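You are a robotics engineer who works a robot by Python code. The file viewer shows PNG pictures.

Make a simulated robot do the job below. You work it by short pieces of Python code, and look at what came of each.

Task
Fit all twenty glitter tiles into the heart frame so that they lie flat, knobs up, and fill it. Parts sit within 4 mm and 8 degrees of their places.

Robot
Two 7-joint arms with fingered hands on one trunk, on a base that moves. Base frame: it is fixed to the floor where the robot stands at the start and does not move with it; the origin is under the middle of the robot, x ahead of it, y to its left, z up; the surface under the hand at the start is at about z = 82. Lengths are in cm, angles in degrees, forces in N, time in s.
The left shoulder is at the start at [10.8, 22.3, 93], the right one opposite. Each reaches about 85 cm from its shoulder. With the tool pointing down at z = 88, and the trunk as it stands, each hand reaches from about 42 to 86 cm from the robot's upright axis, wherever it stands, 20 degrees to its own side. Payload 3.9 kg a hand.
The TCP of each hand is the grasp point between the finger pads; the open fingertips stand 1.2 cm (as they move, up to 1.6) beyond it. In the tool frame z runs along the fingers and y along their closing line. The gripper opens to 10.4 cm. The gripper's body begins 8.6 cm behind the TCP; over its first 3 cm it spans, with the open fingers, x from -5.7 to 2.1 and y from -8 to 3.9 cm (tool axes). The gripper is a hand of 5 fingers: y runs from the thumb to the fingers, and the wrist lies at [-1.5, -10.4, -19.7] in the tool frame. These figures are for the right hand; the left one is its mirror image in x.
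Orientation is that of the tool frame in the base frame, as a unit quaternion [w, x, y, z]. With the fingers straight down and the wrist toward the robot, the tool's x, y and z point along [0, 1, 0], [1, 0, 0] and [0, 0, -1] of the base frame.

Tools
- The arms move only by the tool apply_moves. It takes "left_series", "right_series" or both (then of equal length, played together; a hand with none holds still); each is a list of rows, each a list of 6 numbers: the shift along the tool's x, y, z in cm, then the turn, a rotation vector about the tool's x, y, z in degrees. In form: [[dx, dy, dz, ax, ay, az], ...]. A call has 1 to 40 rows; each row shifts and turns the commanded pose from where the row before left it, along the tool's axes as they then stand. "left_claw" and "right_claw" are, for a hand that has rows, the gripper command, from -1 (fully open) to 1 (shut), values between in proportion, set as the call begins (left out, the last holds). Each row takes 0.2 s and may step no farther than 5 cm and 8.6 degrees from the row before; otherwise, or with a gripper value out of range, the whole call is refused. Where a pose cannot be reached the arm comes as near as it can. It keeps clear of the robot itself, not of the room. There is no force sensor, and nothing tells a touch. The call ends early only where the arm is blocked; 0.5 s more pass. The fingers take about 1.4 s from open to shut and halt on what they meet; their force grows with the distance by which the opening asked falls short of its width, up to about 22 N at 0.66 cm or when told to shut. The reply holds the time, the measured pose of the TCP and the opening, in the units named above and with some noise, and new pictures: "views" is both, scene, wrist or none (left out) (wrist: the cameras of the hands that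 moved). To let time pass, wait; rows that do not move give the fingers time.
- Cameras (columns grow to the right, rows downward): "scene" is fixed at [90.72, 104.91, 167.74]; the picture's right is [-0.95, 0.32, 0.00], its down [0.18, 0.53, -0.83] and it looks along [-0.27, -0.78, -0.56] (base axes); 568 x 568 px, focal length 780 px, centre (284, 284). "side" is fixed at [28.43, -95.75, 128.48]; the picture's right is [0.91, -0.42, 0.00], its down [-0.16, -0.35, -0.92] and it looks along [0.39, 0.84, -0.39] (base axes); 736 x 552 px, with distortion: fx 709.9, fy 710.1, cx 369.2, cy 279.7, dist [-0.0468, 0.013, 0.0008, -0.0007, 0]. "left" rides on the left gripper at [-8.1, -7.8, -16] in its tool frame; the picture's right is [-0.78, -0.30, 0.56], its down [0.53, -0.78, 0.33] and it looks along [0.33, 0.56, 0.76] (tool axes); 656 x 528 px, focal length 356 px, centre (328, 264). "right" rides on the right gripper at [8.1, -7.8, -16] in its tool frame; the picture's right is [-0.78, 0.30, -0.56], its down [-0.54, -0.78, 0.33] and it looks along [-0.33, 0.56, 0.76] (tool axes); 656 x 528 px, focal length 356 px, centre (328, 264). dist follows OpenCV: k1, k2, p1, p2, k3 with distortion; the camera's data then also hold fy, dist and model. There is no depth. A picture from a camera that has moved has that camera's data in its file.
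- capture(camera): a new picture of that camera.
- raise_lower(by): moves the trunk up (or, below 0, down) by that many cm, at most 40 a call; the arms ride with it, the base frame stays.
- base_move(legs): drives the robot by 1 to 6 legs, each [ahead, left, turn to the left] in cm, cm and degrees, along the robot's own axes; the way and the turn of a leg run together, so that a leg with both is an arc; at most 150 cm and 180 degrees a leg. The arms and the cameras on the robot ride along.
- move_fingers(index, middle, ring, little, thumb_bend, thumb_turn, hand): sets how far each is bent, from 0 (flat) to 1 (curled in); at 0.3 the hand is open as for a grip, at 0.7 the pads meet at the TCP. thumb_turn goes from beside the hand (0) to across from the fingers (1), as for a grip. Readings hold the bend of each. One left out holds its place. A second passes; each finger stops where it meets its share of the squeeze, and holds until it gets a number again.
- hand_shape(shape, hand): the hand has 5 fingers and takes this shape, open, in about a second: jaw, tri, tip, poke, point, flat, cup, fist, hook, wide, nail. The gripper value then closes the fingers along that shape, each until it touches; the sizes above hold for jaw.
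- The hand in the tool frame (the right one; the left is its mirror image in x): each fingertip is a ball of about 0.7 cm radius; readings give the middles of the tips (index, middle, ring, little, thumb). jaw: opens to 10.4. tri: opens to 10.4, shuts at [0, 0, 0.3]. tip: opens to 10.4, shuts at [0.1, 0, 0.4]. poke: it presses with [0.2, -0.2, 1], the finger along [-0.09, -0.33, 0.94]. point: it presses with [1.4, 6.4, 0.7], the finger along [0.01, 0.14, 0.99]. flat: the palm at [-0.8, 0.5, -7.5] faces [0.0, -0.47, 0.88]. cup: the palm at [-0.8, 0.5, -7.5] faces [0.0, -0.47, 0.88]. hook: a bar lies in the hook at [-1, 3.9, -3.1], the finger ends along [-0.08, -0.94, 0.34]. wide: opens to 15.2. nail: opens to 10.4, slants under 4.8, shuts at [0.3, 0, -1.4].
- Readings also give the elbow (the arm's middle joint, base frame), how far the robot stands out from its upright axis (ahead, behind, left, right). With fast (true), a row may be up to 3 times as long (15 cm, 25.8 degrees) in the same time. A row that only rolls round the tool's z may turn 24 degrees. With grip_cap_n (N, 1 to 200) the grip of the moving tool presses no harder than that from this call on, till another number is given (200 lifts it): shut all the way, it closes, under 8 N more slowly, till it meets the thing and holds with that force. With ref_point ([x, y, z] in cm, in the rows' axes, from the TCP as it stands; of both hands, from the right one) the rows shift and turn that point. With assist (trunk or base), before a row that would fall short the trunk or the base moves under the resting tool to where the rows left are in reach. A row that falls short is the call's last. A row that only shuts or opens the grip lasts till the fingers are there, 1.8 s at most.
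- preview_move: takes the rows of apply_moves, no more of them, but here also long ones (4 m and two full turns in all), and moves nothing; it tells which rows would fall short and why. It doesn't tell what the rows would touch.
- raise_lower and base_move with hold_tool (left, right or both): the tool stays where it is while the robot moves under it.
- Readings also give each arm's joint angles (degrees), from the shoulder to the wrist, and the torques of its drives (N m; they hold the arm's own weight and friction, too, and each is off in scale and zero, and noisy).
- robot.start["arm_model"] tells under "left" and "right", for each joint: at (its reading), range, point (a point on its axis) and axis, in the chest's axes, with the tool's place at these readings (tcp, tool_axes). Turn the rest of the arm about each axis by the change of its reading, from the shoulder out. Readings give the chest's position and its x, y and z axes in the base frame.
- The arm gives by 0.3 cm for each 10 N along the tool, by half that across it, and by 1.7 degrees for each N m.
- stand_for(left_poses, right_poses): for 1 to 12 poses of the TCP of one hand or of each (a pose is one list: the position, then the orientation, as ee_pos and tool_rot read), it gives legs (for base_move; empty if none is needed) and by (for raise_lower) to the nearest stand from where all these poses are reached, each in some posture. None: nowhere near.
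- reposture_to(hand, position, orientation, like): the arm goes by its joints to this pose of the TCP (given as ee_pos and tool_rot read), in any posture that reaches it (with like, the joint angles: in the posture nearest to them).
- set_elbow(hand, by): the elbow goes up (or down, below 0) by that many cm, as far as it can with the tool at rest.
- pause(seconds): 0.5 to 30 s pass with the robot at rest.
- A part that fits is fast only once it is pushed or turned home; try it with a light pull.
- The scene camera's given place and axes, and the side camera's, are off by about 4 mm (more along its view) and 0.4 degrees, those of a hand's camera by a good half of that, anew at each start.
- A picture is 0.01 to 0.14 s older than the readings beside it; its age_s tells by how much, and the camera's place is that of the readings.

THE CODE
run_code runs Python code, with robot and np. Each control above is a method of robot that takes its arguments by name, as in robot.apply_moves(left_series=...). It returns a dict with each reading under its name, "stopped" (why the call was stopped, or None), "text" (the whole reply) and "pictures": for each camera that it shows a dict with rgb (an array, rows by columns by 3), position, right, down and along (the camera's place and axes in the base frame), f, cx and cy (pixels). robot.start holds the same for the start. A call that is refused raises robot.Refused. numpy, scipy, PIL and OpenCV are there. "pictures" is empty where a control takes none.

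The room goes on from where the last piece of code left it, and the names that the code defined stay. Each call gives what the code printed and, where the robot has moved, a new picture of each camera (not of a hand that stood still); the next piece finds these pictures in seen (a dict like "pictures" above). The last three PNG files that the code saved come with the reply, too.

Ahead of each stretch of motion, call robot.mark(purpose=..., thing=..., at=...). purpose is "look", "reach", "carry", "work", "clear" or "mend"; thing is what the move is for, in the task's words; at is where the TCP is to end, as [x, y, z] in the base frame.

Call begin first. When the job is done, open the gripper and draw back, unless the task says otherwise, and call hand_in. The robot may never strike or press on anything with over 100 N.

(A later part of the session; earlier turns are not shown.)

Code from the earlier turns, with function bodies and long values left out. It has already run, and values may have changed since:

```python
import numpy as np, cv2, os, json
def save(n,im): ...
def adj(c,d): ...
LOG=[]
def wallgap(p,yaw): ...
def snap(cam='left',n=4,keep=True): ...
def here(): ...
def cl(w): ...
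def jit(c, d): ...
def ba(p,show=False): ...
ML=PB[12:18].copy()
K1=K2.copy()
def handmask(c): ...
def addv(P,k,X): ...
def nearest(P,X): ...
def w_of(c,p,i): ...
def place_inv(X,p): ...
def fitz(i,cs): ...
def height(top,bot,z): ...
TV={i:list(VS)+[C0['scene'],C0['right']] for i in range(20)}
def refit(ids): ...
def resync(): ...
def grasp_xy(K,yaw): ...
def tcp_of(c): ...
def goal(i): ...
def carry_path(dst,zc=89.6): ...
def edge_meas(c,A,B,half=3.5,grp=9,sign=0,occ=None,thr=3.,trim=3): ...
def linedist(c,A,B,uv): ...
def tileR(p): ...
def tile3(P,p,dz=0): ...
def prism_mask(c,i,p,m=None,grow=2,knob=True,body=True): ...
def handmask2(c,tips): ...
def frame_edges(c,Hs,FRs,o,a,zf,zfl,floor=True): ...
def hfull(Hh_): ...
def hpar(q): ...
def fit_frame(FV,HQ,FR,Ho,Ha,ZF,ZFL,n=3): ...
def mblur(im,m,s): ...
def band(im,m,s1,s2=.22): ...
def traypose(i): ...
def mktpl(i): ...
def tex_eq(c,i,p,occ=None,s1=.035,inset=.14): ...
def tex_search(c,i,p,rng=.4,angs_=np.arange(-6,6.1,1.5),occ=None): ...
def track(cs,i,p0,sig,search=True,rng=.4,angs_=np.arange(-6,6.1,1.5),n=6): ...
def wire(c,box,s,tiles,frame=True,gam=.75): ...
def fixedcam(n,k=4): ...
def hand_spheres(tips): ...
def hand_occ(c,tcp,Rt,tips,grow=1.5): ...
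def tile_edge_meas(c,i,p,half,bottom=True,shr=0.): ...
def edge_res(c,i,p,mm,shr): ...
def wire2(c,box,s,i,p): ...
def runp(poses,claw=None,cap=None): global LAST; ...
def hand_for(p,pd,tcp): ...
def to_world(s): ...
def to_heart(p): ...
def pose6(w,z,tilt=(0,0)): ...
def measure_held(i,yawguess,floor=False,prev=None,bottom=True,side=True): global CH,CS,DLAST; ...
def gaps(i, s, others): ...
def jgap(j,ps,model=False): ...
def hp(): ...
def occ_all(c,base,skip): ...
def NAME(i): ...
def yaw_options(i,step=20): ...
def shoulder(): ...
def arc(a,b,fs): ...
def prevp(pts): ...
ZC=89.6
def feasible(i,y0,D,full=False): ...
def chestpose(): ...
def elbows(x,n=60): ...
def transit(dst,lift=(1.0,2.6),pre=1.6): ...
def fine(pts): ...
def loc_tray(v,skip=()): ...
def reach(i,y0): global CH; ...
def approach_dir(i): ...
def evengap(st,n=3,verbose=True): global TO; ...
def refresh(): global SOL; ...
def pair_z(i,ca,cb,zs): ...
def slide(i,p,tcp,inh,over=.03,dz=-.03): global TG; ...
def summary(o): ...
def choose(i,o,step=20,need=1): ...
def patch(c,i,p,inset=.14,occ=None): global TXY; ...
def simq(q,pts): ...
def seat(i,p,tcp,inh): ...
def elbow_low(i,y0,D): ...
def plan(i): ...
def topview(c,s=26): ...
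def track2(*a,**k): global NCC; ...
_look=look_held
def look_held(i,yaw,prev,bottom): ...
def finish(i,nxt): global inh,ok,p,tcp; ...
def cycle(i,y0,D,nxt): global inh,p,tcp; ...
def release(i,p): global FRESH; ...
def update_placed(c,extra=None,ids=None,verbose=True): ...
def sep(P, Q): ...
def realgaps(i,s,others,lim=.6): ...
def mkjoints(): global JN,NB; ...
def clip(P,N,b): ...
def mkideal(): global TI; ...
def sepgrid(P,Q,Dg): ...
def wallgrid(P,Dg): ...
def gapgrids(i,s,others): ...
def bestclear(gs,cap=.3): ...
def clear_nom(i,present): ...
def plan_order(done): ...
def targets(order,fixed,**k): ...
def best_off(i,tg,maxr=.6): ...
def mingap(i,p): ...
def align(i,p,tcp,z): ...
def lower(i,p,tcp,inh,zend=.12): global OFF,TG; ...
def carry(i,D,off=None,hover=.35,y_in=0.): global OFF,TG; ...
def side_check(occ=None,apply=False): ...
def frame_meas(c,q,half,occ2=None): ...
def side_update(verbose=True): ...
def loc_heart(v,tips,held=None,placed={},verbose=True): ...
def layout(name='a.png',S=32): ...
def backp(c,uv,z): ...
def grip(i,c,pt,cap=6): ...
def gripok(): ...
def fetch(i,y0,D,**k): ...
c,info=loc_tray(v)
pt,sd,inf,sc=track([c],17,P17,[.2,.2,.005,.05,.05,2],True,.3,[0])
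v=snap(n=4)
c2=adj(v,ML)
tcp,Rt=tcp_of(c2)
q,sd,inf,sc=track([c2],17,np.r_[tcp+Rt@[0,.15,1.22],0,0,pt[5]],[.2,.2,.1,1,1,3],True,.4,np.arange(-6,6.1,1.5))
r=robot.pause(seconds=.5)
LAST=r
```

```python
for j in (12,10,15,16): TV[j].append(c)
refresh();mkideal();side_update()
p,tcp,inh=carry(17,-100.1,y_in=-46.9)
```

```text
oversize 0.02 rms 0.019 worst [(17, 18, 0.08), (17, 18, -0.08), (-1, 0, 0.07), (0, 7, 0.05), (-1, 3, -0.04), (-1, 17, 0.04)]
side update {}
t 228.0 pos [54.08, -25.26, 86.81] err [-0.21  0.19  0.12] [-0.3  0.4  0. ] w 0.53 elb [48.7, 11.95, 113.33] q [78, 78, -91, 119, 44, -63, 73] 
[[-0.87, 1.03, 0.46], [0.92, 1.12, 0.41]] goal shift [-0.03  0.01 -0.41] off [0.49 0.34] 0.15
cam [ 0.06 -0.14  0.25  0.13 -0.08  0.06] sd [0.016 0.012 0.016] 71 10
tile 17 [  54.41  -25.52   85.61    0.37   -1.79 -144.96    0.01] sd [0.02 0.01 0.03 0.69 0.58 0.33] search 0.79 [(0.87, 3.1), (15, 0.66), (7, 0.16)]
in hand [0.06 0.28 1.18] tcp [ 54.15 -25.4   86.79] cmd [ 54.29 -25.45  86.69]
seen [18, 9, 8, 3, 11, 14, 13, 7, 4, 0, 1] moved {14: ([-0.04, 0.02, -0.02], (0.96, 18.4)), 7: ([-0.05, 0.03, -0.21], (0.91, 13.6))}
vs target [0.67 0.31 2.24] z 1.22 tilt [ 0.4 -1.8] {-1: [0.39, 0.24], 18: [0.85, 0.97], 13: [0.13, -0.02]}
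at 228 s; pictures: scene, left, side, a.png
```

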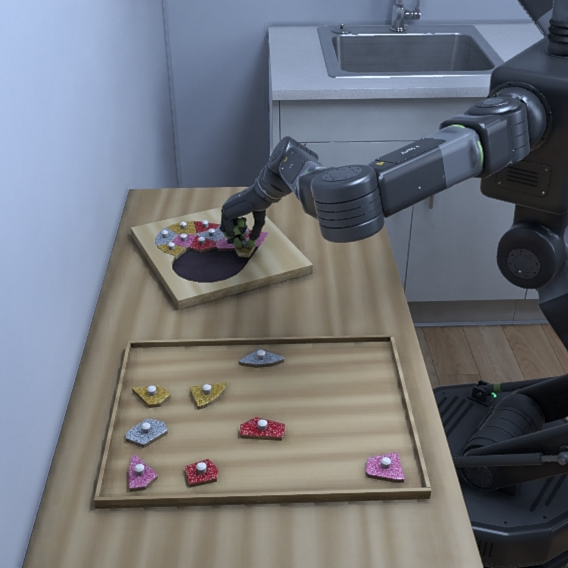

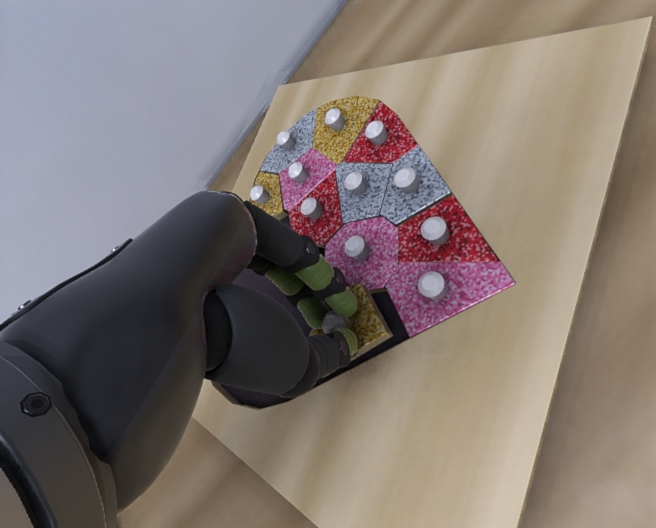

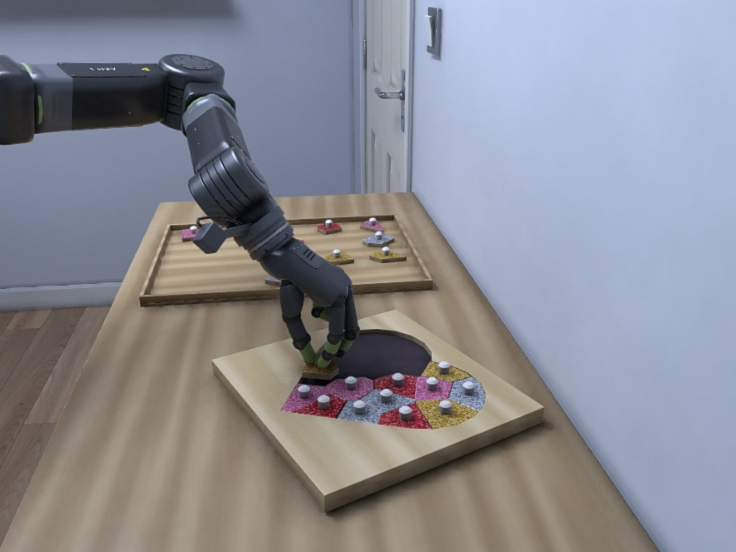

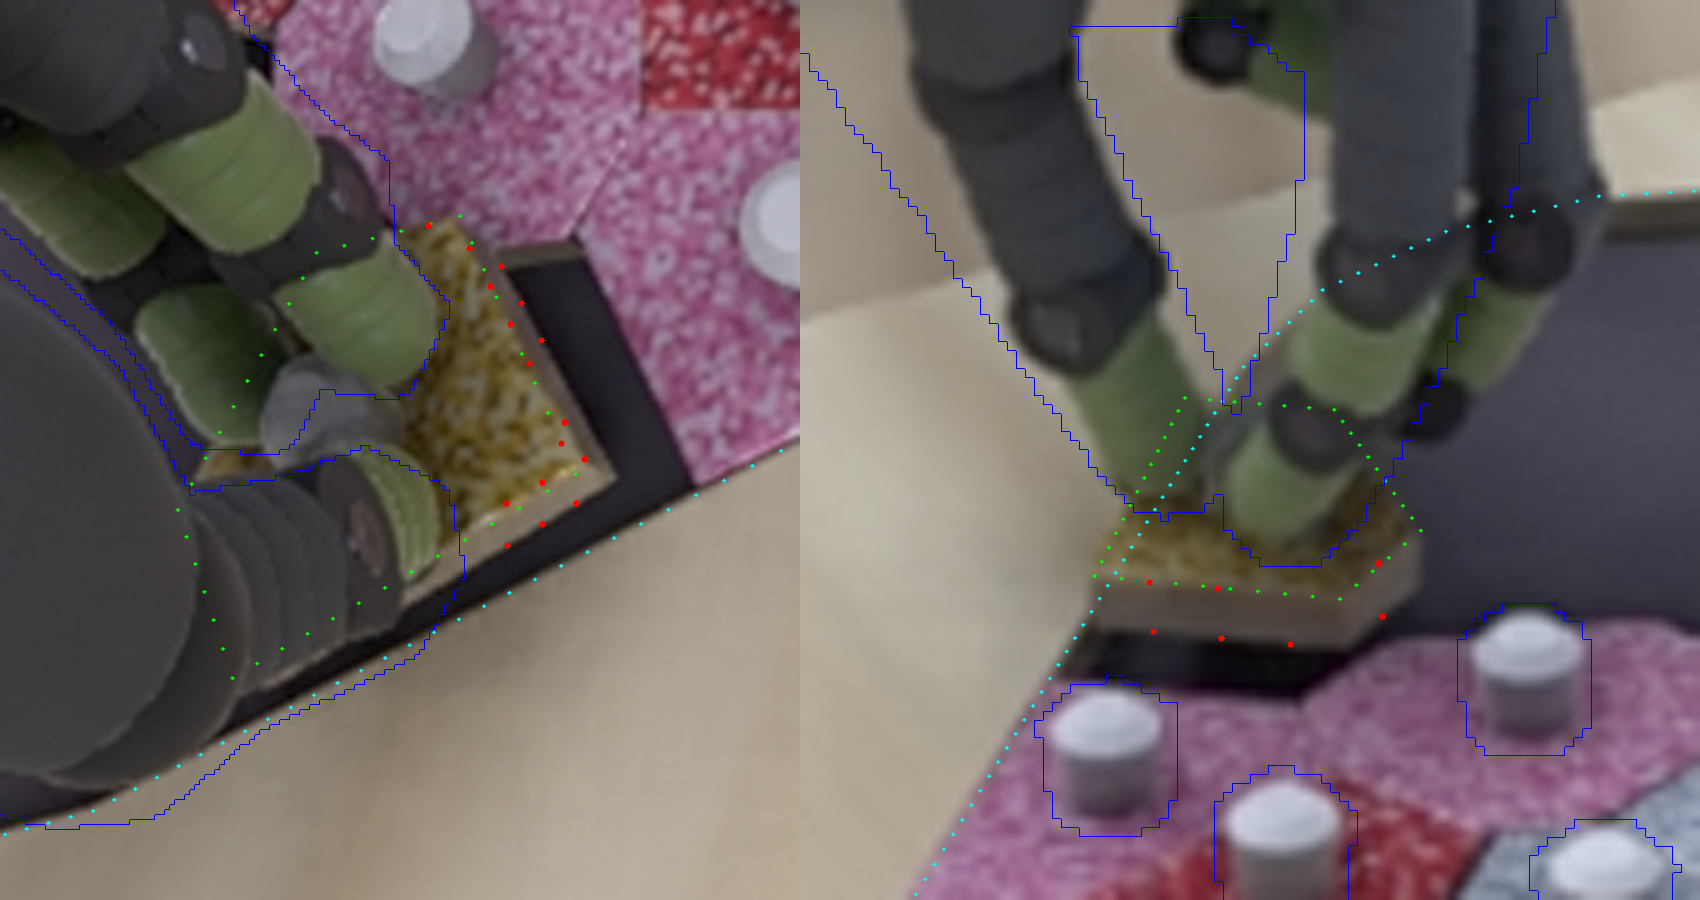

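```python
def look_held(i,yaw,prev,bottom):
    assert LAST['left_grip_width']>.36,'hand is empty'
    o=_look(i,yaw,prev,bottom);assert NCC>.62,'tile not recognised';return o
finish(17,15)
```

```text
off [0.49 0.34] clear 0.14
t 228.8 pos [53.87, -25.24, 86.55] err [-0.27  0.18  0.1 ] [-0.2  0.1 -0. ] w 0.63 
cam [ 0.04 -0.09 -0.    0.16 -0.03  0.03] sd [0.014 0.012 0.015] 74 10
tile 17 [  54.26  -25.47   85.35    1.46   -0.45 -147.03    0.01] sd [0.02 0.01 0.03 0.6  0.54 0.32] search 0.85 [(0.88, 2.9), (15, 0.62), (7, 0.22)]
in hand [0.1  0.27 1.15] tcp [ 54.01 -25.37  86.51] cmd [ 54.14 -25.42  86.45]
seen [18, 9, 8, 3, 11, 14, 13, 7, 4, 0, 1] moved {}
vs target [0.53 0.38 0.16] z 0.96 tilt [ 1.5 -0.4] {-1: [0.17, 0.19], 18: [0.86, 0.85], 13: [0.23, 0.15]}
t 229.9 pos [53.84, -25.19, 85.64] err [-0.28  0.25  0.04] [0.  0.2 0.2] w 0.64 
cam [-0.01 -0.11  0.14  0.11 -0.01 -0.  ] sd [0.014 0.011 0.015] 70 10
tile 17 [  54.22  -25.46   84.49    0.92   -0.01 -146.69    0.01] sd [0.02 0.01 0.04 0.62 0.55 0.33] search 0.87 [(0.89, 2.8), (8, 0.6), (1, 0.12)]
in hand [0.13 0.28 1.15] tcp [ 53.96 -25.35  85.65] cmd [ 54.12 -25.44  85.6 ]
seen [18, 9, 8, 3, 11, 14, 13, 7, 4, 0, 1] moved {}
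vs target [0.49 0.39 0.5 ] z 0.1 tilt [ 0.9 -0. ] {-1: [0.14, 0.13], 18: [0.83, 0.84], 13: [0.25, 0.16]}
t 230.6 pos [53.48, -25.66, 85.7] err [-0.16  0.22  0.23] [0.2 0.4 0.1] w 0.73 
cam [ 0.08 -0.07  0.11  0.06 -0.05 -0.06] sd [0.013 0.011 0.015] 68 10
tile 17 [  53.76  -25.86   84.41   -0.35   -0.12 -147.67    0.01] sd [0.03 0.01 0.04 0.64 0.61 0.32] search 0.86 [(0.9, 2.8), (8, 0.8), (1, 0.96)]
in hand [0.14 0.29 1.15] tcp [ 53.5  -25.75  85.57] cmd [ 53.64 -25.88  85.47]
seen [18, 9, 8, 3, 11, 14, 13, 7, 4, 0, 1] moved {}
vs target [ 0.    0.04 -0.51] z 0.02 tilt [-0.4 -0.1] {-1: [-0.0, 0.07], 18: [0.27, 0.22], 13: [0.13, 0.07]}
seated True
t 232.2 pos [53.47, -25.62, 85.65] err [-0.17  0.26  0.18] [0.3 0.5 0.1] w 2.28 
cam [ 0.07 -0.08  0.09  0.06 -0.05 -0.05] sd [0.014 0.011 0.015] 65 10
free fit [  53.7   -25.83   84.4     0.37   -0.34 -147.47] [0.04 0.   0.06 0.47 0.55 0.22] [(0.88, 5.3)]
seen [18, 9, 8, 3, 11, 14, 13, 7, 4, 0, 1, 17] moved {17: ([-0.06, 0.04, 0.03], (0.88, 5.3))}
vs goal [-0.1   0.09 -0.85] {-1: [-0.07, -0.0], 18: [0.25, 0.2], 13: [0.19, 0.13]}
D -208.5 ok at [20] wall [40, 60, 80, 100, 120, 140, 160, 180]
D 151.5 ok at [] wall [-140]
elbow {(-208, 20): 113} yaw now -40
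at 232 s; pictures: scene, left, side, a.png
```

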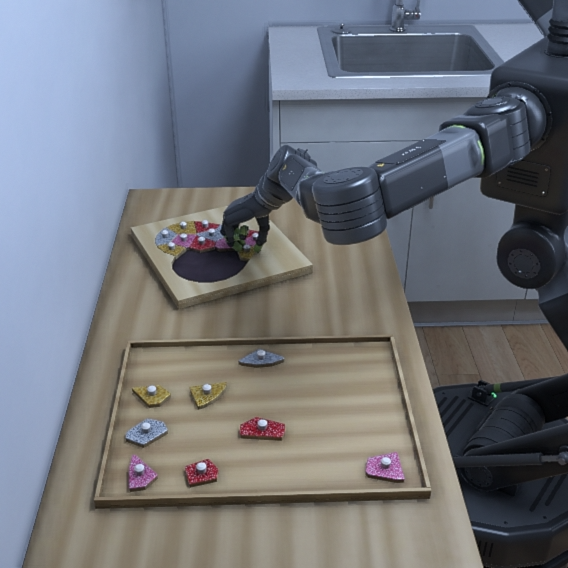

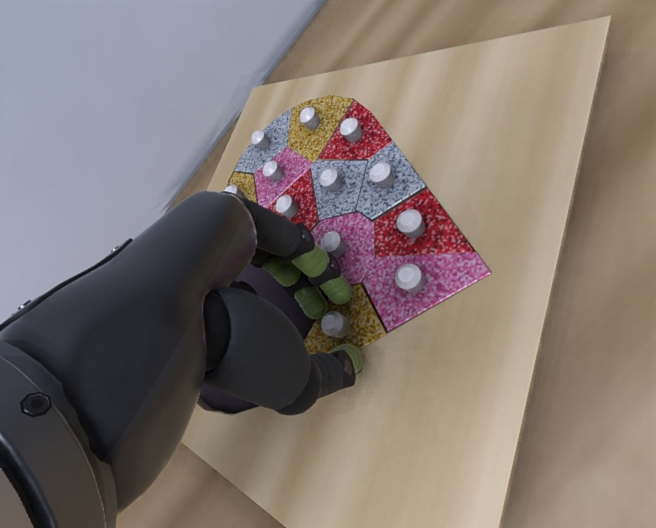

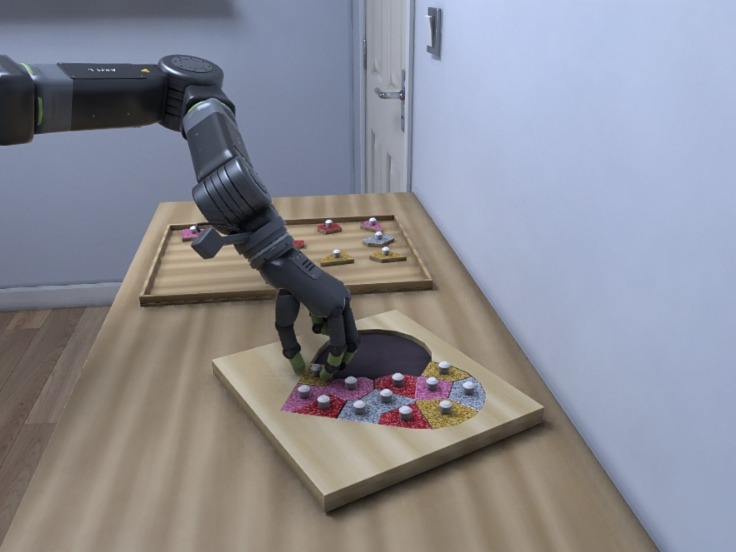

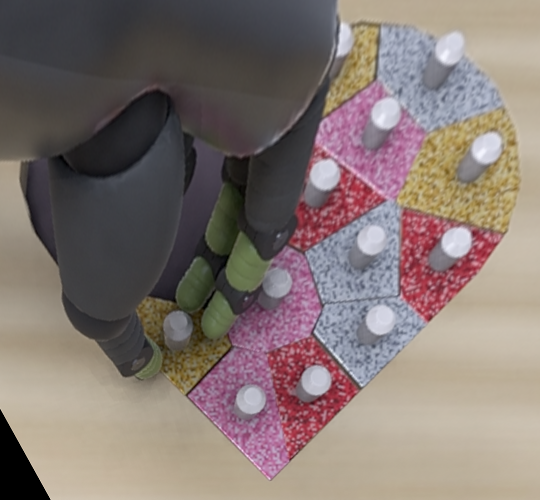

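```python
for y0 in (-65,-55,-45,-35,-25,-15): print(151.5,y0,feasible(15,y0,151.5),round(wallgap(K1[15],y0),1))
for y0 in (5,10,15,20,25,30,35): print(-208.5,y0,feasible(15,y0,-208.5),round(wallgap(K1[15],y0),1))
print(robot.start['arm_model']['left'])
```

```text
151.5 -65 row 10, 11, 12, 13, 14, 15 (row 10: joint 5 at its end (1 is at the shoulder); short by 4.5 cm and 2.0 4.6
151.5 -55 row 10, 11, 12, 13, 14, 23, 24 (row 10: joint 5 at its end (1 is at the shoulder); short by 2.7 cm and 4.6
151.5 -45 row 10, 11, 12, 13, 14 (row 10: joint 5 at its end (1 is at the shoulder); short by 0.9 cm and 0.0 deg 4.7
151.5 -35 row 11, 12, 13, 14, 23, 24 (row 11: joint 5 at its end (1 is at the shoulder); short by 4.9 cm and 0.0 5.1
151.5 -25 row 11, 12, 13, 22, 23, 24 (row 11: the arm is stretched; short by 3.0 cm and 1.0 degrees; another pos 5.6
151.5 -15 row 11, 12, 13, 23, 24 (row 11: joint 5 at its end (1 is at the shoulder); short by 1.2 cm and 1.0 deg 5.7
-208.5 5 ok 6.1
-208.5 10 ok 6.3
-208.5 15 ok 6.6
-208.5 20 ok 6.9
-208.5 25 ok 7.2
-208.5 30 ok 7.6
-208.5 35 wall-way 8.0
{'at': [124.8, 30.6, -48.25, 83.52, 65.06, -115.44, 40.04], 'range': [[-66.0, 170.0], [-23.0, 147.0], [-147.0, 147.0], [2.0, 144.0], [-164.0, 164.0], [-115.0, 115.0], [-172.0, 172.0]], 'point': [[3.68, 15.36, -0.02], [3.68, 22.31, -0.02], [10.61, 27.31, 4.83], [26.64, 37.7, 17.68], [28.14, 33.24, 26.36], [28.34, 21.3, 43.11], [32.98, 21.3, 40.15]], 'axis': [[0.0, -1.0, 0.0], [-0.5734, 0.0, 0.8193], [-0.7052, -0.5091, -0.4935], [0.7055, -0.5731, -0.4169], [-0.0095, 0.5806, -0.8142], [-0.3451, -0.7661, -0.5423], [-0.8435, -0.0003, 0.5372]], 'slides': [False, False, False, False, False, False, False], 'tcp': [45.03, 19.81, 28.29], 'tool_axes': [[-0.0006, 1.0, -0.0004], [0.9366, 0.0007, 0.3503], [0.3503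, -0.0001, -0.9366]]}
at 232 s; pictures: scene, side
```

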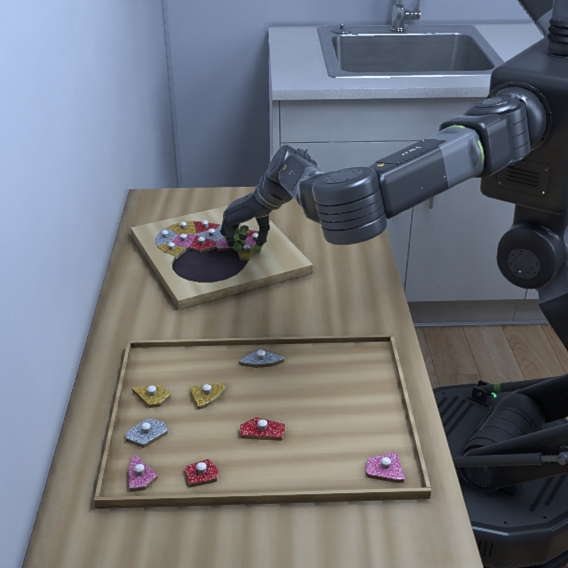

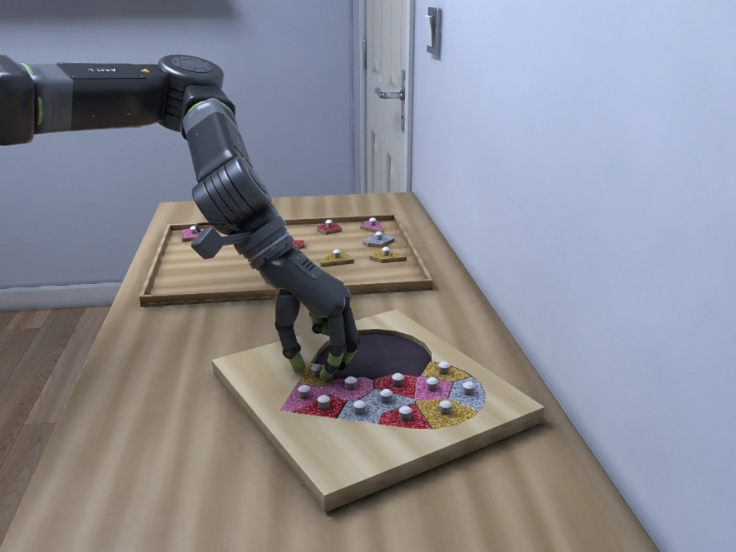

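```python
y0=22
a=np.r_[K1[15,:2],ZC,y0];e=np.r_[goal(15)[:2],ZC,y0-208.5];fs=np.arange(1,33)/32
print(min(wallgap(x,x[3]) for x in arc(a,e,fs)),min(wallgap(x,x[3]) for x in arc(np.r_[here()[:2],ZC,here()[3]],a,fs)))
assert min(wallgap(x,x[3]) for x in arc(a,e,fs))>2
def fetch(i,y0,D,**k):
    global LAST
    c,pt=reach(i,y0);assert np.abs(pt-traypose(i))[:2].max()<.25;refresh();mkideal();side_update();t0=LAST['t'];grip(i,c,pt)
    if not gripok() or LAST['t']-LOG[-2][1]['t']<1.05:
        LAST=robot.pause(seconds=.5);print('settled',LAST['left_grip_width'],LAST['left_fingertips'])
    assert gripok(),'doubtful grip';return carry(i,D,**k)
p,tcp,inh=fetch(15,y0,-208.5)
```

```text
2.8948222056891666 7.011890520425084
t 237.4 pos [84.62, 25.21, 86.93] err [-0.12  0.21  0.03] [-0.2  0.3 -0.2] w 2.28 elb [45.03, 19.84, 114.32] q [79, 94, -103, 39, 95, -40, 30] 
tray (array([ 0.04, -0.03, -0.03, -0.01, -0.05,  0.03]), 3, np.float64(0.16)) tcp [84.53 25.21 86.85] cmd [84.74 25.   86.9 ]
tile in tray off [-0.01  0.01  0.    0.01 -0.    0.03] [(0.98, 7.5)]
oversize 0.02 rms 0.019 worst [(17, 18, 0.08), (17, 18, -0.08), (-1, 0, 0.06), (0, 7, 0.05), (-1, 17, 0.04), (-1, 3, -0.04)]
side update {14: [0.06, -0.05, -0.07], 7: [0.07, -0.06, 0.1], 4: [0.05, -0.05, -0.1], 0: [0.05, -0.07, -0.32]}
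t 238.4 pos [84.72, 25.03, 84.72] err [-0.2   0.17  0.04] [-0.3  0.2 -0.2] w 2.28 elb [45.55, 18.38, 113.95] q [75, 91, -108, 35, 103, -36, 28] 
knob in tool [0.02 0.25 1.16] [0.01 0.01 0.03] [(0.95, 6.0)]
t 240.1 pos [84.63, 25.2, 84.68] err [-0.26  0.25 -0.  ] [-0.3  0.2 -0.2] w 0.66 elb [45.55, 18.38, 113.95] q [75, 91, -108, 35, 104, -36, 28] 
[[-0.84, 0.8, 0.46], [0.79, 1.0, 0.41], [2.47, -0.7, -6.09], [3.61, -0.67, -6.77], [-0.01, -1.07, 0.35]]
t 246.8 pos [57.14, -21.67, 86.65] err [-0.26 -0.04 -0.04] [-0.1  0.3  0.1] w 0.57 elb [50.64, 0.71, 112.72] q [89, 59, -98, 63, 123, -101, -127] 
[[-0.81, 0.73, 0.37], [0.89, 1.02, 0.48]] goal shift [-0.08  0.02 -0.  ] off [ 0.37 -0.03] 0.27
cam [-0.16 -0.09  0.13 -0.03 -0.09 -0.03] sd [0.011 0.006 0.022] 81 5
tile 15 [ 57.04 -21.83  85.45  -0.62   2.04 154.96   0.02] sd [0.02 0.02 0.03 0.68 0.78 0.25] search 0.82 [(0.9, 3.5), (18, 0.61), (4, 0.47)]
in hand [0.12 0.07 1.25] tcp [ 57.13 -21.71  86.7 ] cmd [ 57.4  -21.63  86.69]
seen [8, 3, 11, 13, 1] moved {}
vs target [ 0.22 -0.22  3.51] z 1.06 tilt [-0.6  2. ] {-1: [0.29, 0.14, 0.51, 0.27], 17: [-0.05, 0.13]}
at 247 s; pictures: scene, left, side, a.png
```

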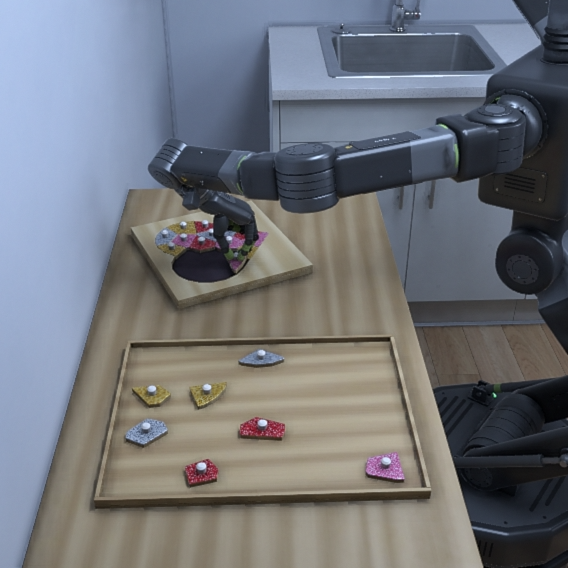

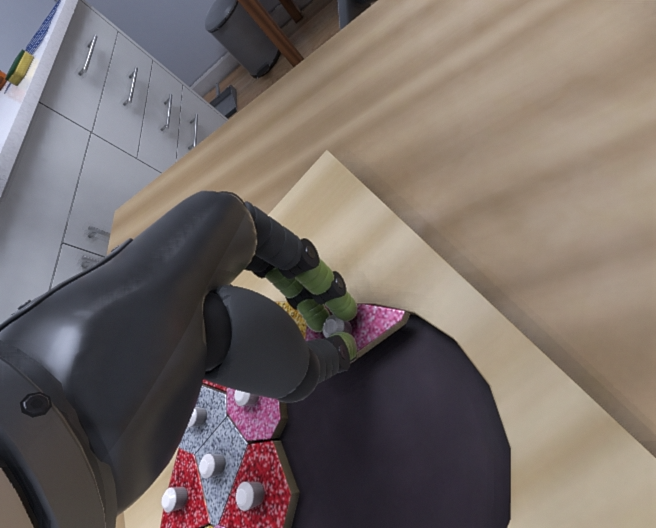

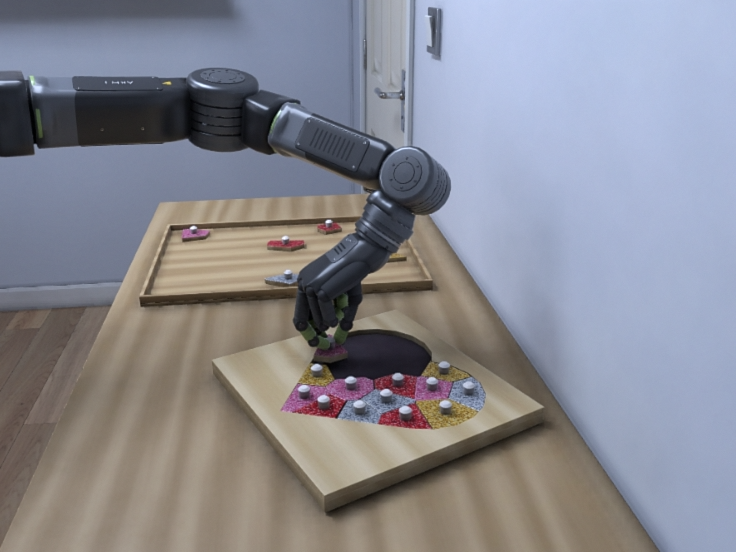

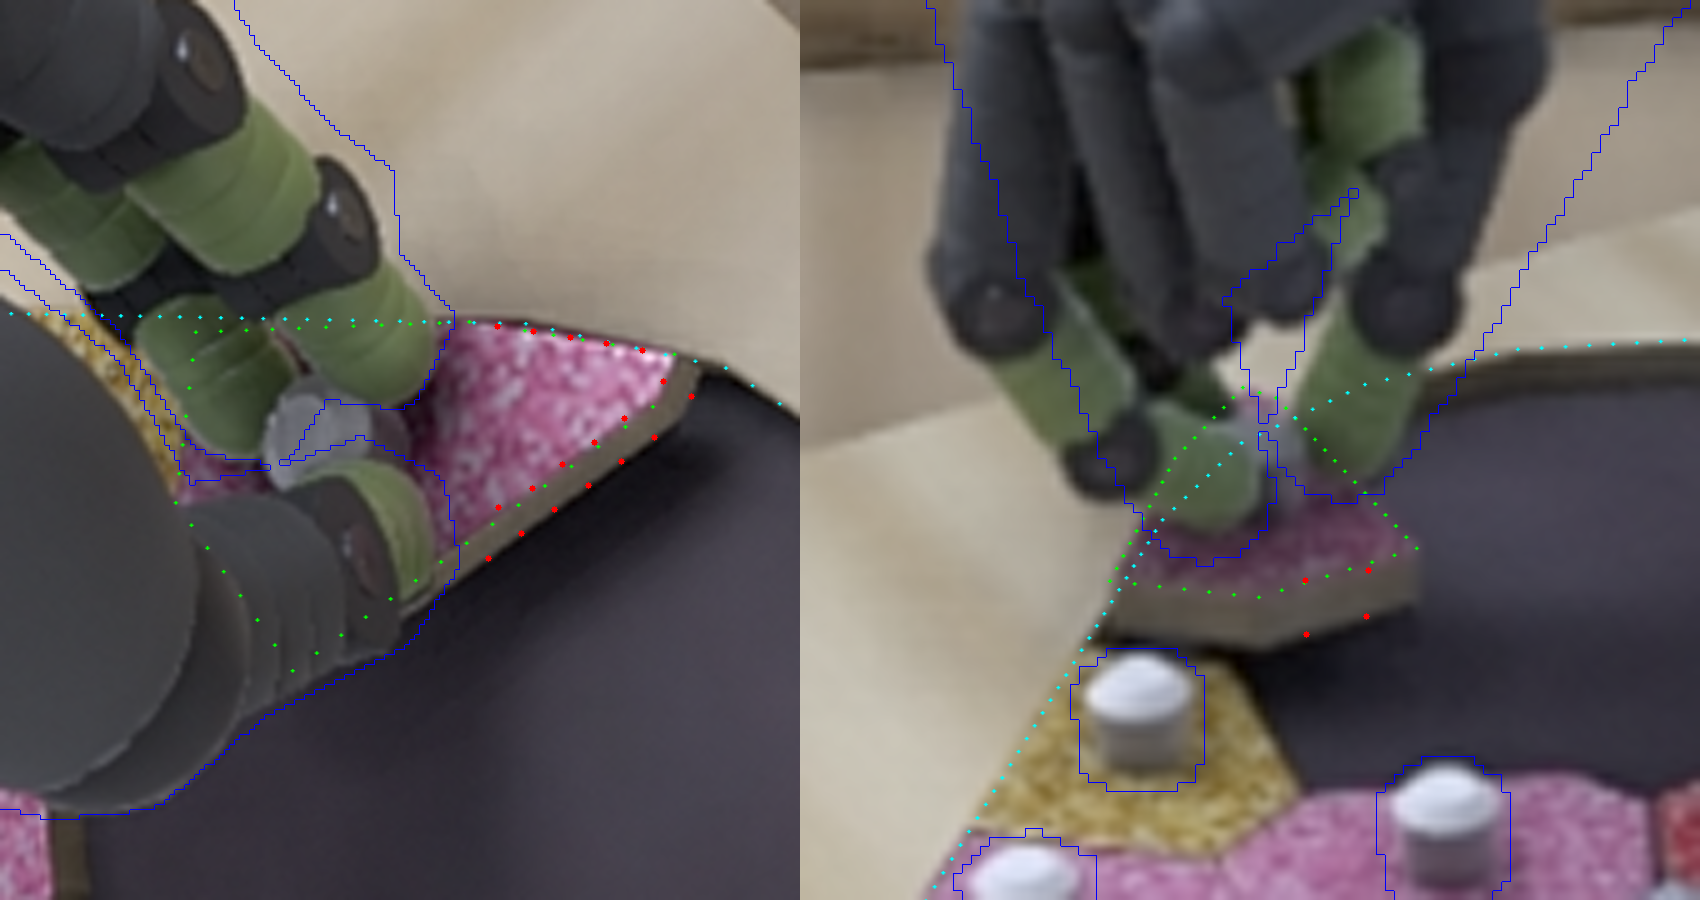

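```python
finish(15,16)
```

```text
off [ 0.37 -0.03] clear 0.27
t 248.8 pos [57.29, -21.2, 85.77] err [-0.2   0.24  0.02] [ 0.1  0.  -0.3] w 0.66 
cam [-0.18 -0.11  0.1  -0.05 -0.06  0.02] sd [0.01  0.005 0.021] 80 5
tile 15 [ 57.18 -21.47  84.48   1.38  -1.74 150.86   0.02] sd [0.02 0.01 0.03 0.62 0.69 0.23] search 0.79 [(0.9, 3.5), (11, 0.71), (2, 0.06)]
in hand [0.1  0.04 1.26] tcp [ 57.19 -21.39  85.73] cmd [ 57.49 -21.44  85.75]
seen [8, 3, 11, 13, 1] moved {}
vs target [ 0.41  0.11 -0.58] z 0.09 tilt [ 1.4 -1.7] {-1: [0.19, 0.21, 0.21, 0.25], 17: [0.42, 0.45]}
t 249.6 pos [56.99, -21.31, 85.75] err [-0.11  0.27  0.11] [ 0.1 -0.  -0. ] w 0.53 
cam [-0.03 -0.15  0.08 -0.06 -0.09 -0.06] sd [0.011 0.005 0.021] 80 5
tile 15 [ 56.77 -21.6   84.4    0.67  -0.42 151.7    0.03] sd [0.02 0.02 0.03 0.64 0.7  0.27] search 0.8 [(0.9, 3.5), (11, 0.5), (2, 0.18)]
in hand [0.06 0.05 1.27] tcp [ 56.82 -21.53  85.67] cmd [ 57.1  -21.58  85.64]
seen [8, 3, 11, 13, 1] moved {}
vs target [-0.01  0.04  0.25] z 0.01 tilt [ 0.7 -0.4] {-1: [-0.0, -0.01, 0.01, -0.01], 17: [0.04, 0.1]}
seated True
t 251.2 pos [56.97, -21.31, 85.74] err [-0.13  0.27  0.1 ] [ 0.1 -0.  -0. ] w 2.12 
cam [-0.04 -0.15  0.06 -0.04 -0.09 -0.05] sd [0.01  0.005 0.02 ] 81 5
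free fit [ 56.82 -21.62  84.43  -0.06   0.13 151.9 ] [0.03 0.02 0.06 0.42 0.52 0.14] [(0.9, 6.4)]
seen [8, 3, 11, 13, 1, 15] moved {15: ([0.03, -0.04, 0.2], (0.9, 6.4))}
vs goal [-0.06  0.02  0.44] {-1: [0.04, 0.02, 0.06, 0.03], 17: [0.03, 0.1]}
D -100.4 ok at [-40, -20, 0, 20, 40, 60] wall [80, 100, 120, 140, 160, 180]
elbow {(-100, -40): 110, (-100, -20): 111, (-100, 0): 111, (-100, 20): 111, (-100, 40): 112, (-100, 60): 112} yaw now -189
at 251 s; pictures: scene, left, side, a.png
```

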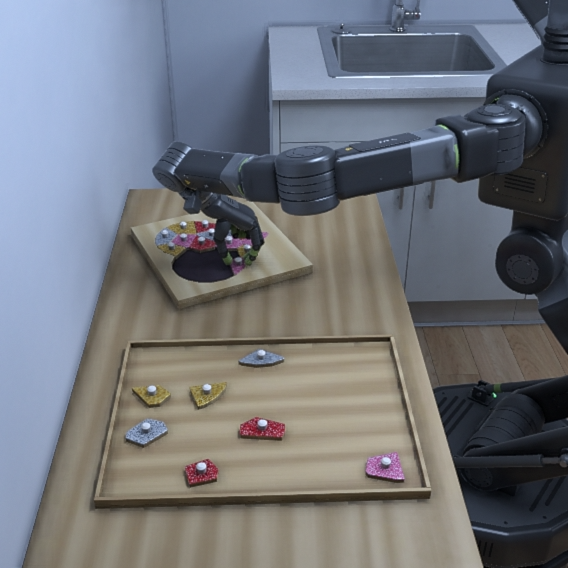

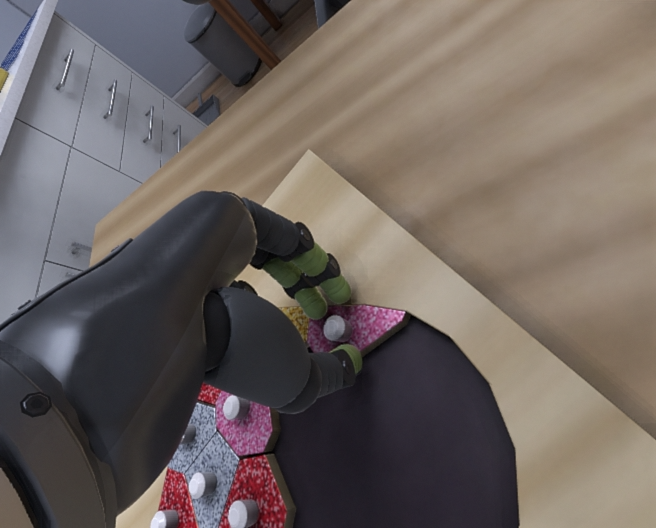

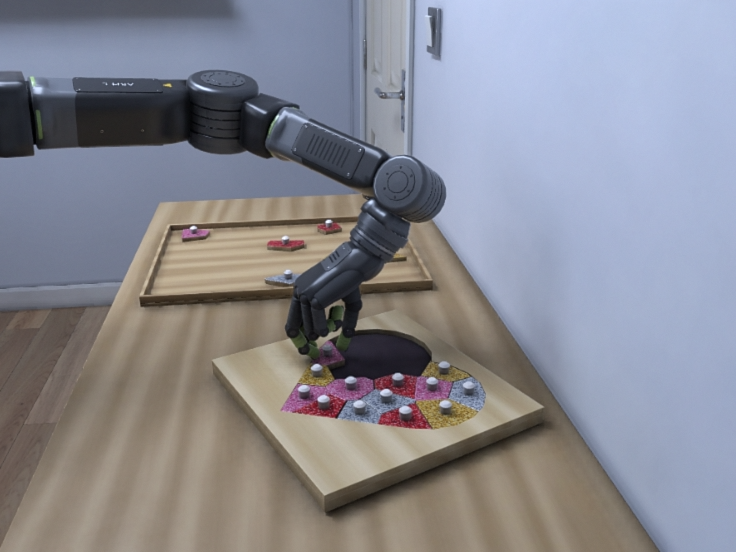

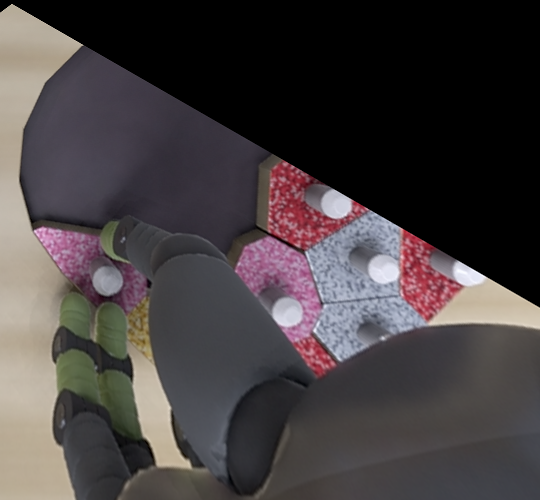

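```python
XK=-.1
print(feasible(16,-10,-100.4))
cycle(16,-10,-100.4,10)
```

```text
ok
t 258.0 pos [76.28, 27.95, 86.75] err [-0.12  0.25 -0.15] [-0.1  0.5 -0.1] w 2.13 elb [37.4, 27.53, 115.33] q [85, 113, -106, 57, 120, -37, -22] 
tray (array([-0.01, -0.13,  0.01, -0.05, -0.03,  0.02]), 4, np.float64(0.1)) tcp [76.23 27.92 86.65] cmd [76.4 27.7 86.9]
tile in tray off [ 0.02  0.01  0.   -0.01  0.01 -0.04] [(0.98, 7.4)]
oversize 0.02 rms 0.019 worst [(17, 18, 0.08), (17, 18, -0.08), (-1, 0, 0.06), (0, 7, 0.05), (-1, 17, 0.04), (-1, 3, -0.04)]
side update {15: [-0.03, -0.07, -0.42]}
t 259.0 pos [76.42, 27.84, 84.82] err [-0.19  0.26 -0.06] [-0.3  0.4 -0.1] w 2.13 elb [37.71, 27.03, 114.52] q [88, 112, -111, 55, 122, -35, -24] 
knob in tool [-0.11  0.25  1.3 ] [0.02 0.01 0.03] [(0.96, 4.8)]
t 260.2 pos [76.45, 27.82, 84.79] err [-0.16  0.24 -0.09] [-0.2  0.4 -0.2] w 0.64 elb [38.01, 27.4, 114.65] q [88, 112, -111, 55, 123, -35, -24] 
[[-0.89, 1.13, 0.28], [0.93, 1.07, 0.36], [2.56, -0.64, -5.69], [3.59, -0.82, -6.39], [0.0, -0.99, 0.3]]
t 265.0 pos [57.83, -25.81, 86.83] err [-0.36  0.18  0.14] [-0.3  0.3 -0. ] w 0.44 elb [49.37, 10.32, 111.64] q [80, 75, -87, 86, 118, -56, -57] 
[[-0.89, 1.13, 0.28], [0.94, 0.88, 0.42]] goal shift [-0.12 -0.1  -0.89] off [ 0.6  -0.05] 0.18
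cam [ 0.11 -0.29  0.13 -0.1  -0.08  0.17] sd [0.013 0.012 0.011] 86 6
tile 16 [  57.8   -26.1    85.57   -0.25   -0.68 -100.66    0.04] sd [0.01 0.03 0.05 0.62 0.91 0.35] search 0.82 [(0.91, 3.0), (10, 0.48)]
in hand [-0.17  0.06  1.18] tcp [ 57.99 -26.1   86.75] cmd [ 58.19 -25.99  86.69]
seen [18, 9, 8, 13, 0, 17, 15] moved {18: ([0.03, 0.04, 0.01], (0.96, 10.7)), 8: ([0.01, 0.05, 0.51], (0.98, 4.2)), 13: ([0.0, 0.04, 0.14], (0.98, 6.1)), 0: ([0.0, 0.07, 0.32], (0.92, 2.7)), 17: ([0.01, 0.04, 0.37], (0.94, 10.0)), 15: ([-0.03, 0.04, 0.55], (0.95, 9.2))}
vs target [ 0.39 -0.04  0.64] z 1.18 tilt [-0.2 -0.7] {15: [0.21, 0.25], 17: [0.47, 0.52], 13: [0.22, 0.07]}
off [ 0.6  -0.05] clear 0.16
t 265.6 pos [58.21, -25.86, 86.55] err [-0.18  0.1   0.07] [-0.1  0.3 -0. ] w 0.44 
cam [-0.16 -0.18  0.04 -0.01 -0.    0.12] sd [0.011 0.009 0.01 ] 86 6
tile 16 [  58.    -26.02   85.32    0.1    -0.43 -101.72    0.05] sd [0.01 0.03 0.04 0.58 0.77 0.32] search 0.88 [(0.91, 3.0), (10, 0.65)]
in hand [-0.18  0.05  1.15] tcp [ 58.2  -26.05  86.47] cmd [ 58.39 -25.96  86.48]
seen [18, 9, 8, 13, 0, 17, 15] moved {}
vs target [ 0.61 -0.02 -0.  ] z 0.93 tilt [ 0.1 -0.4] {15: [0.15, 0.24], 17: [0.69, 0.67], 13: [0.28, 0.19]}
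t 266.7 pos [58.17, -25.79, 85.57] err [-0.22  0.19 -0.1 ] [ 0.  -0.1 -0. ] w 0.45 
cam [ 0.05 -0.09  0.09 -0.01 -0.1   0.07] sd [0.011 0.009 0.009] 86 6
tile 16 [  57.94  -25.93   84.48    0.94    0.12 -102.29    0.02] sd [0.01 0.03 0.04 0.48 0.68 0.28] search 0.89 [(0.93, 2.9), (5, 0.4)]
in hand [-0.21  0.03  1.12] tcp [ 58.17 -25.97  85.6 ] cmd [ 58.39 -25.98  85.67]
seen [18, 9, 8, 13, 0, 17, 15] moved {}
vs target [ 0.57  0.08 -0.57] z 0.09 tilt [0.9 0.1] {15: [0.04, 0.15], 17: [0.64, 0.58], 13: [0.34, 0.28]}
t 267.4 pos [57.52, -25.89, 85.68] err [-0.27  0.2   0.13] [ 0.1  0.1 -0.4] w 0.45 
cam [-0.02 -0.2   0.06 -0.04  0.03  0.08] sd [0.01 0.01 0.01] 82 5
tile 16 [  57.38  -26.03   84.46    1.31   -0.07 -101.8     0.01] sd [0.01 0.03 0.04 0.43 0.62 0.26] search 0.89 [(0.95, 2.9), (5, 0.44)]
in hand [-0.23  0.01  1.09] tcp [ 57.62 -26.1   85.54] cmd [ 57.79 -26.09  85.55]
seen [18, 9, 8, 13, 0, 17, 15] moved {13: ([-0.01, -0.02, 0.82], (0.98, 3.4))}
vs target [0.01 0.01 0.14] z 0.07 tilt [ 1.3 -0.1] {15: [0.09, 0.18], 17: [0.07, 0.05], 13: [0.11, 0.07]}
seated True
t 269.0 pos [57.64, -25.81, 85.54] err [-0.15  0.28 -0.01] [ 0.3  0.2 -0.4] w 2.31 
cam [-0.04 -0.07  0.03  0.04  0.01  0.16] sd [0.011 0.01  0.01 ] 82 4
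free fit [  57.39  -26.     84.37   -0.13   -0.07 -101.7 ] [0.01 0.02 0.04 0.26 0.25 0.1 ] [(0.97, 4.8)]
seen [18, 9, 8, 13, 0, 17, 15, 16] moved {16: ([0.01, 0.05, 0.08], (0.97, 4.8))}
vs goal [-0.13  0.02 -1.31] {15: [0.06, 0.15], 17: [0.07, 0.05], 13: [0.17, 0.12]}
D -131.5 ok at [-40, -20, 0, 20, 40] wall [60, 80, 100, 120, 140, 160, 180]
D 228.5 ok at [] wall [-140, -120]
elbow {(-131, -40): 109, (-131, -20): 110, (-131, 0): 110, (-131, 20): 110, (-131, 40): 111} yaw now -112
at 269 s; pictures: scene, left, side, a.png
```

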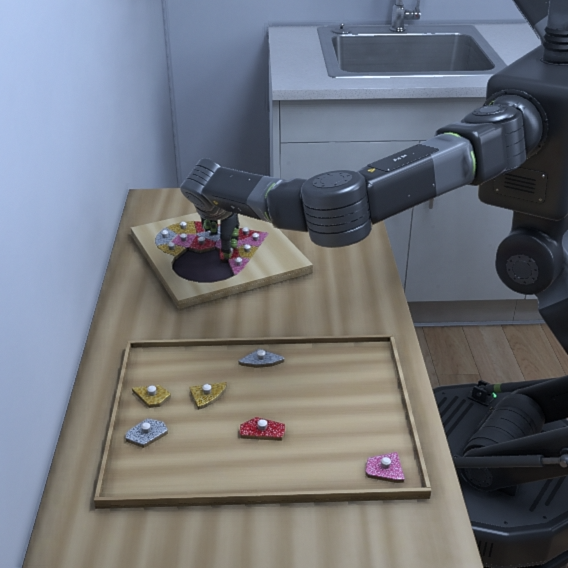

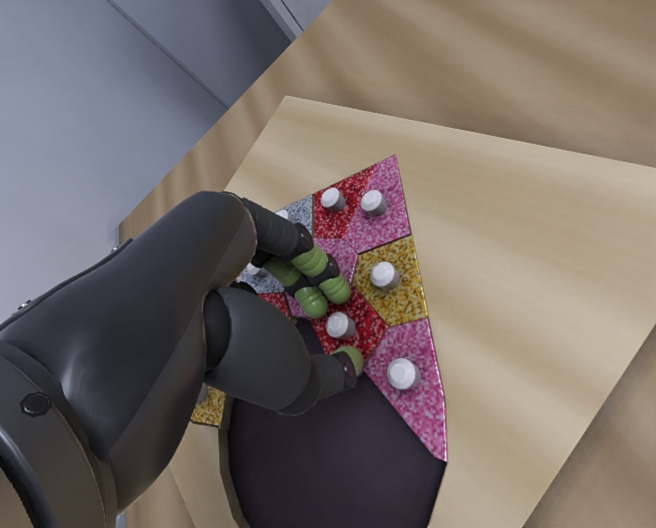

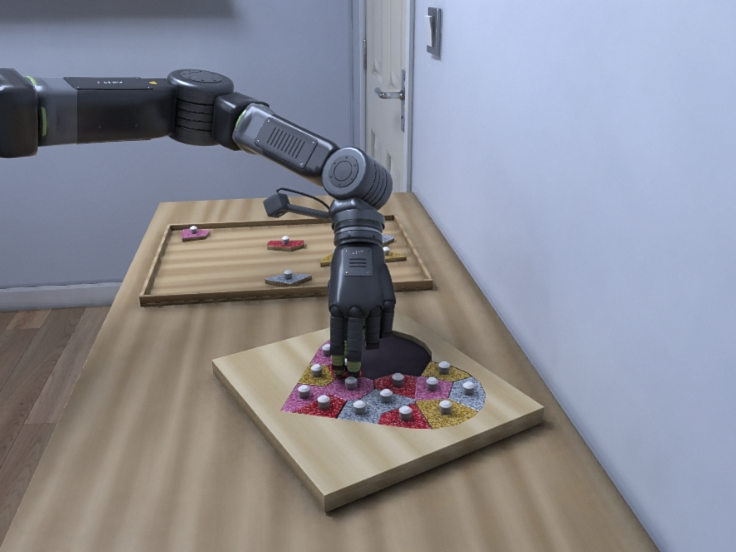

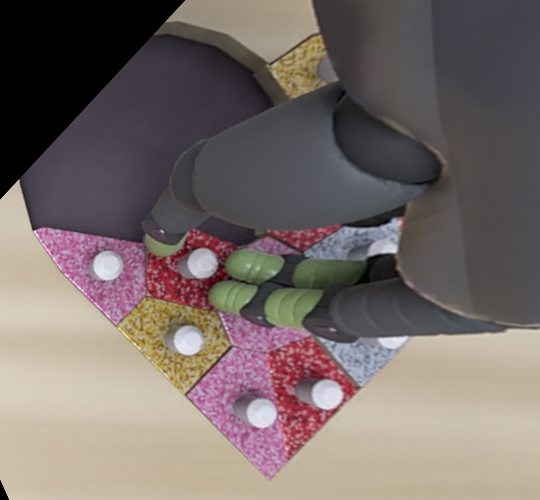

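```python
XK=-.07;GW=.26
cycle(10,20,-131.5,19)
```

```text
t 274.5 pos [82.18, 17.24, 86.87] err [-0.11  0.18 -0.03] [ 0.3  0.2 -0.3] w 2.25 elb [43.44, 21.82, 115.18] q [72, 100, -89, 63, 73, -46, 53] 
tray (array([-0.04,  0.08,  0.04,  0.  ,  0.  ,  0.01]), 2, np.float64(0.02)) tcp [82.06 17.21 86.71] cmd [82.29 17.06 86.9 ]
tile in tray off [-0.01 -0.    0.   -0.    0.   -0.08] [(0.97, 10.8)]
oversize 0.02 rms 0.019 worst [(17, 18, 0.08), (17, 18, -0.08), (-1, 0, 0.07), (0, 7, 0.05), (-1, 17, 0.04), (-1, 3, -0.04)]
side update {18: [-0.04, -0.08, 0.07], 9: [-0.04, -0.08, 0.12], 8: [-0.02, -0.09, -0.43], 13: [-0.02, -0.08, 0.13], 0: [0.01, -0.1, -0.16], 17: [-0.03, -0.07, -0.25], 15: [-0.01, -0.05, -0.08], 16: [-0.03, -0.11, 0.11]}
t 275.3 pos [82.37, 17.03, 84.73] err [-0.12  0.05 -0.09] [ 0.3  0.4 -0.3] w 2.25 elb [44.19, 20.83, 115.24] q [69, 97, -92, 60, 74, -42, 55] 
knob in tool [0.09 0.17 1.3 ] [0.01 0.02 0.04] [(0.91, 5.6)]
t 276.2 pos [82.15, 17.2, 84.85] err [-0.22  0.09  0.03] [ 0.3  0.2 -0.3] w 0.6 elb [44.11, 21.04, 115.32] q [69, 97, -92, 60, 75, -42, 55] 
[[-0.99, 1.12, 0.48], [0.87, 1.15, 0.38], [2.48, -0.69, -5.61], [3.63, -0.79, -6.17], [0.02, -1.27, 0.33]]
settled 0.43 [[-0.88, 1.01, 0.54], [0.81, 0.98, 0.32], [2.51, -0.74, -6.06], [3.64, -0.86, -6.55], [-0.07, -1.01, 0.32]]
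Traceback (most recent call last):
  File "code97", line 2, in <module>
    cycle(10,20,-131.5,19)
    ~~~~~^^^^^^^^^^^^^^^^^
  File "code63", line 28, in cycle
    p,tcp,inh=fetch(i,y0,D);finish(i,nxt)
              ~~~~~^^^^^^^^
  File "code94", line 10, in fetch
    assert gripok(),'doubtful grip';return carry(i,D,**k)
           ~~~~~~^^
AssertionError: doubtful grip
at 277 s; pictures: scene, left, side
```

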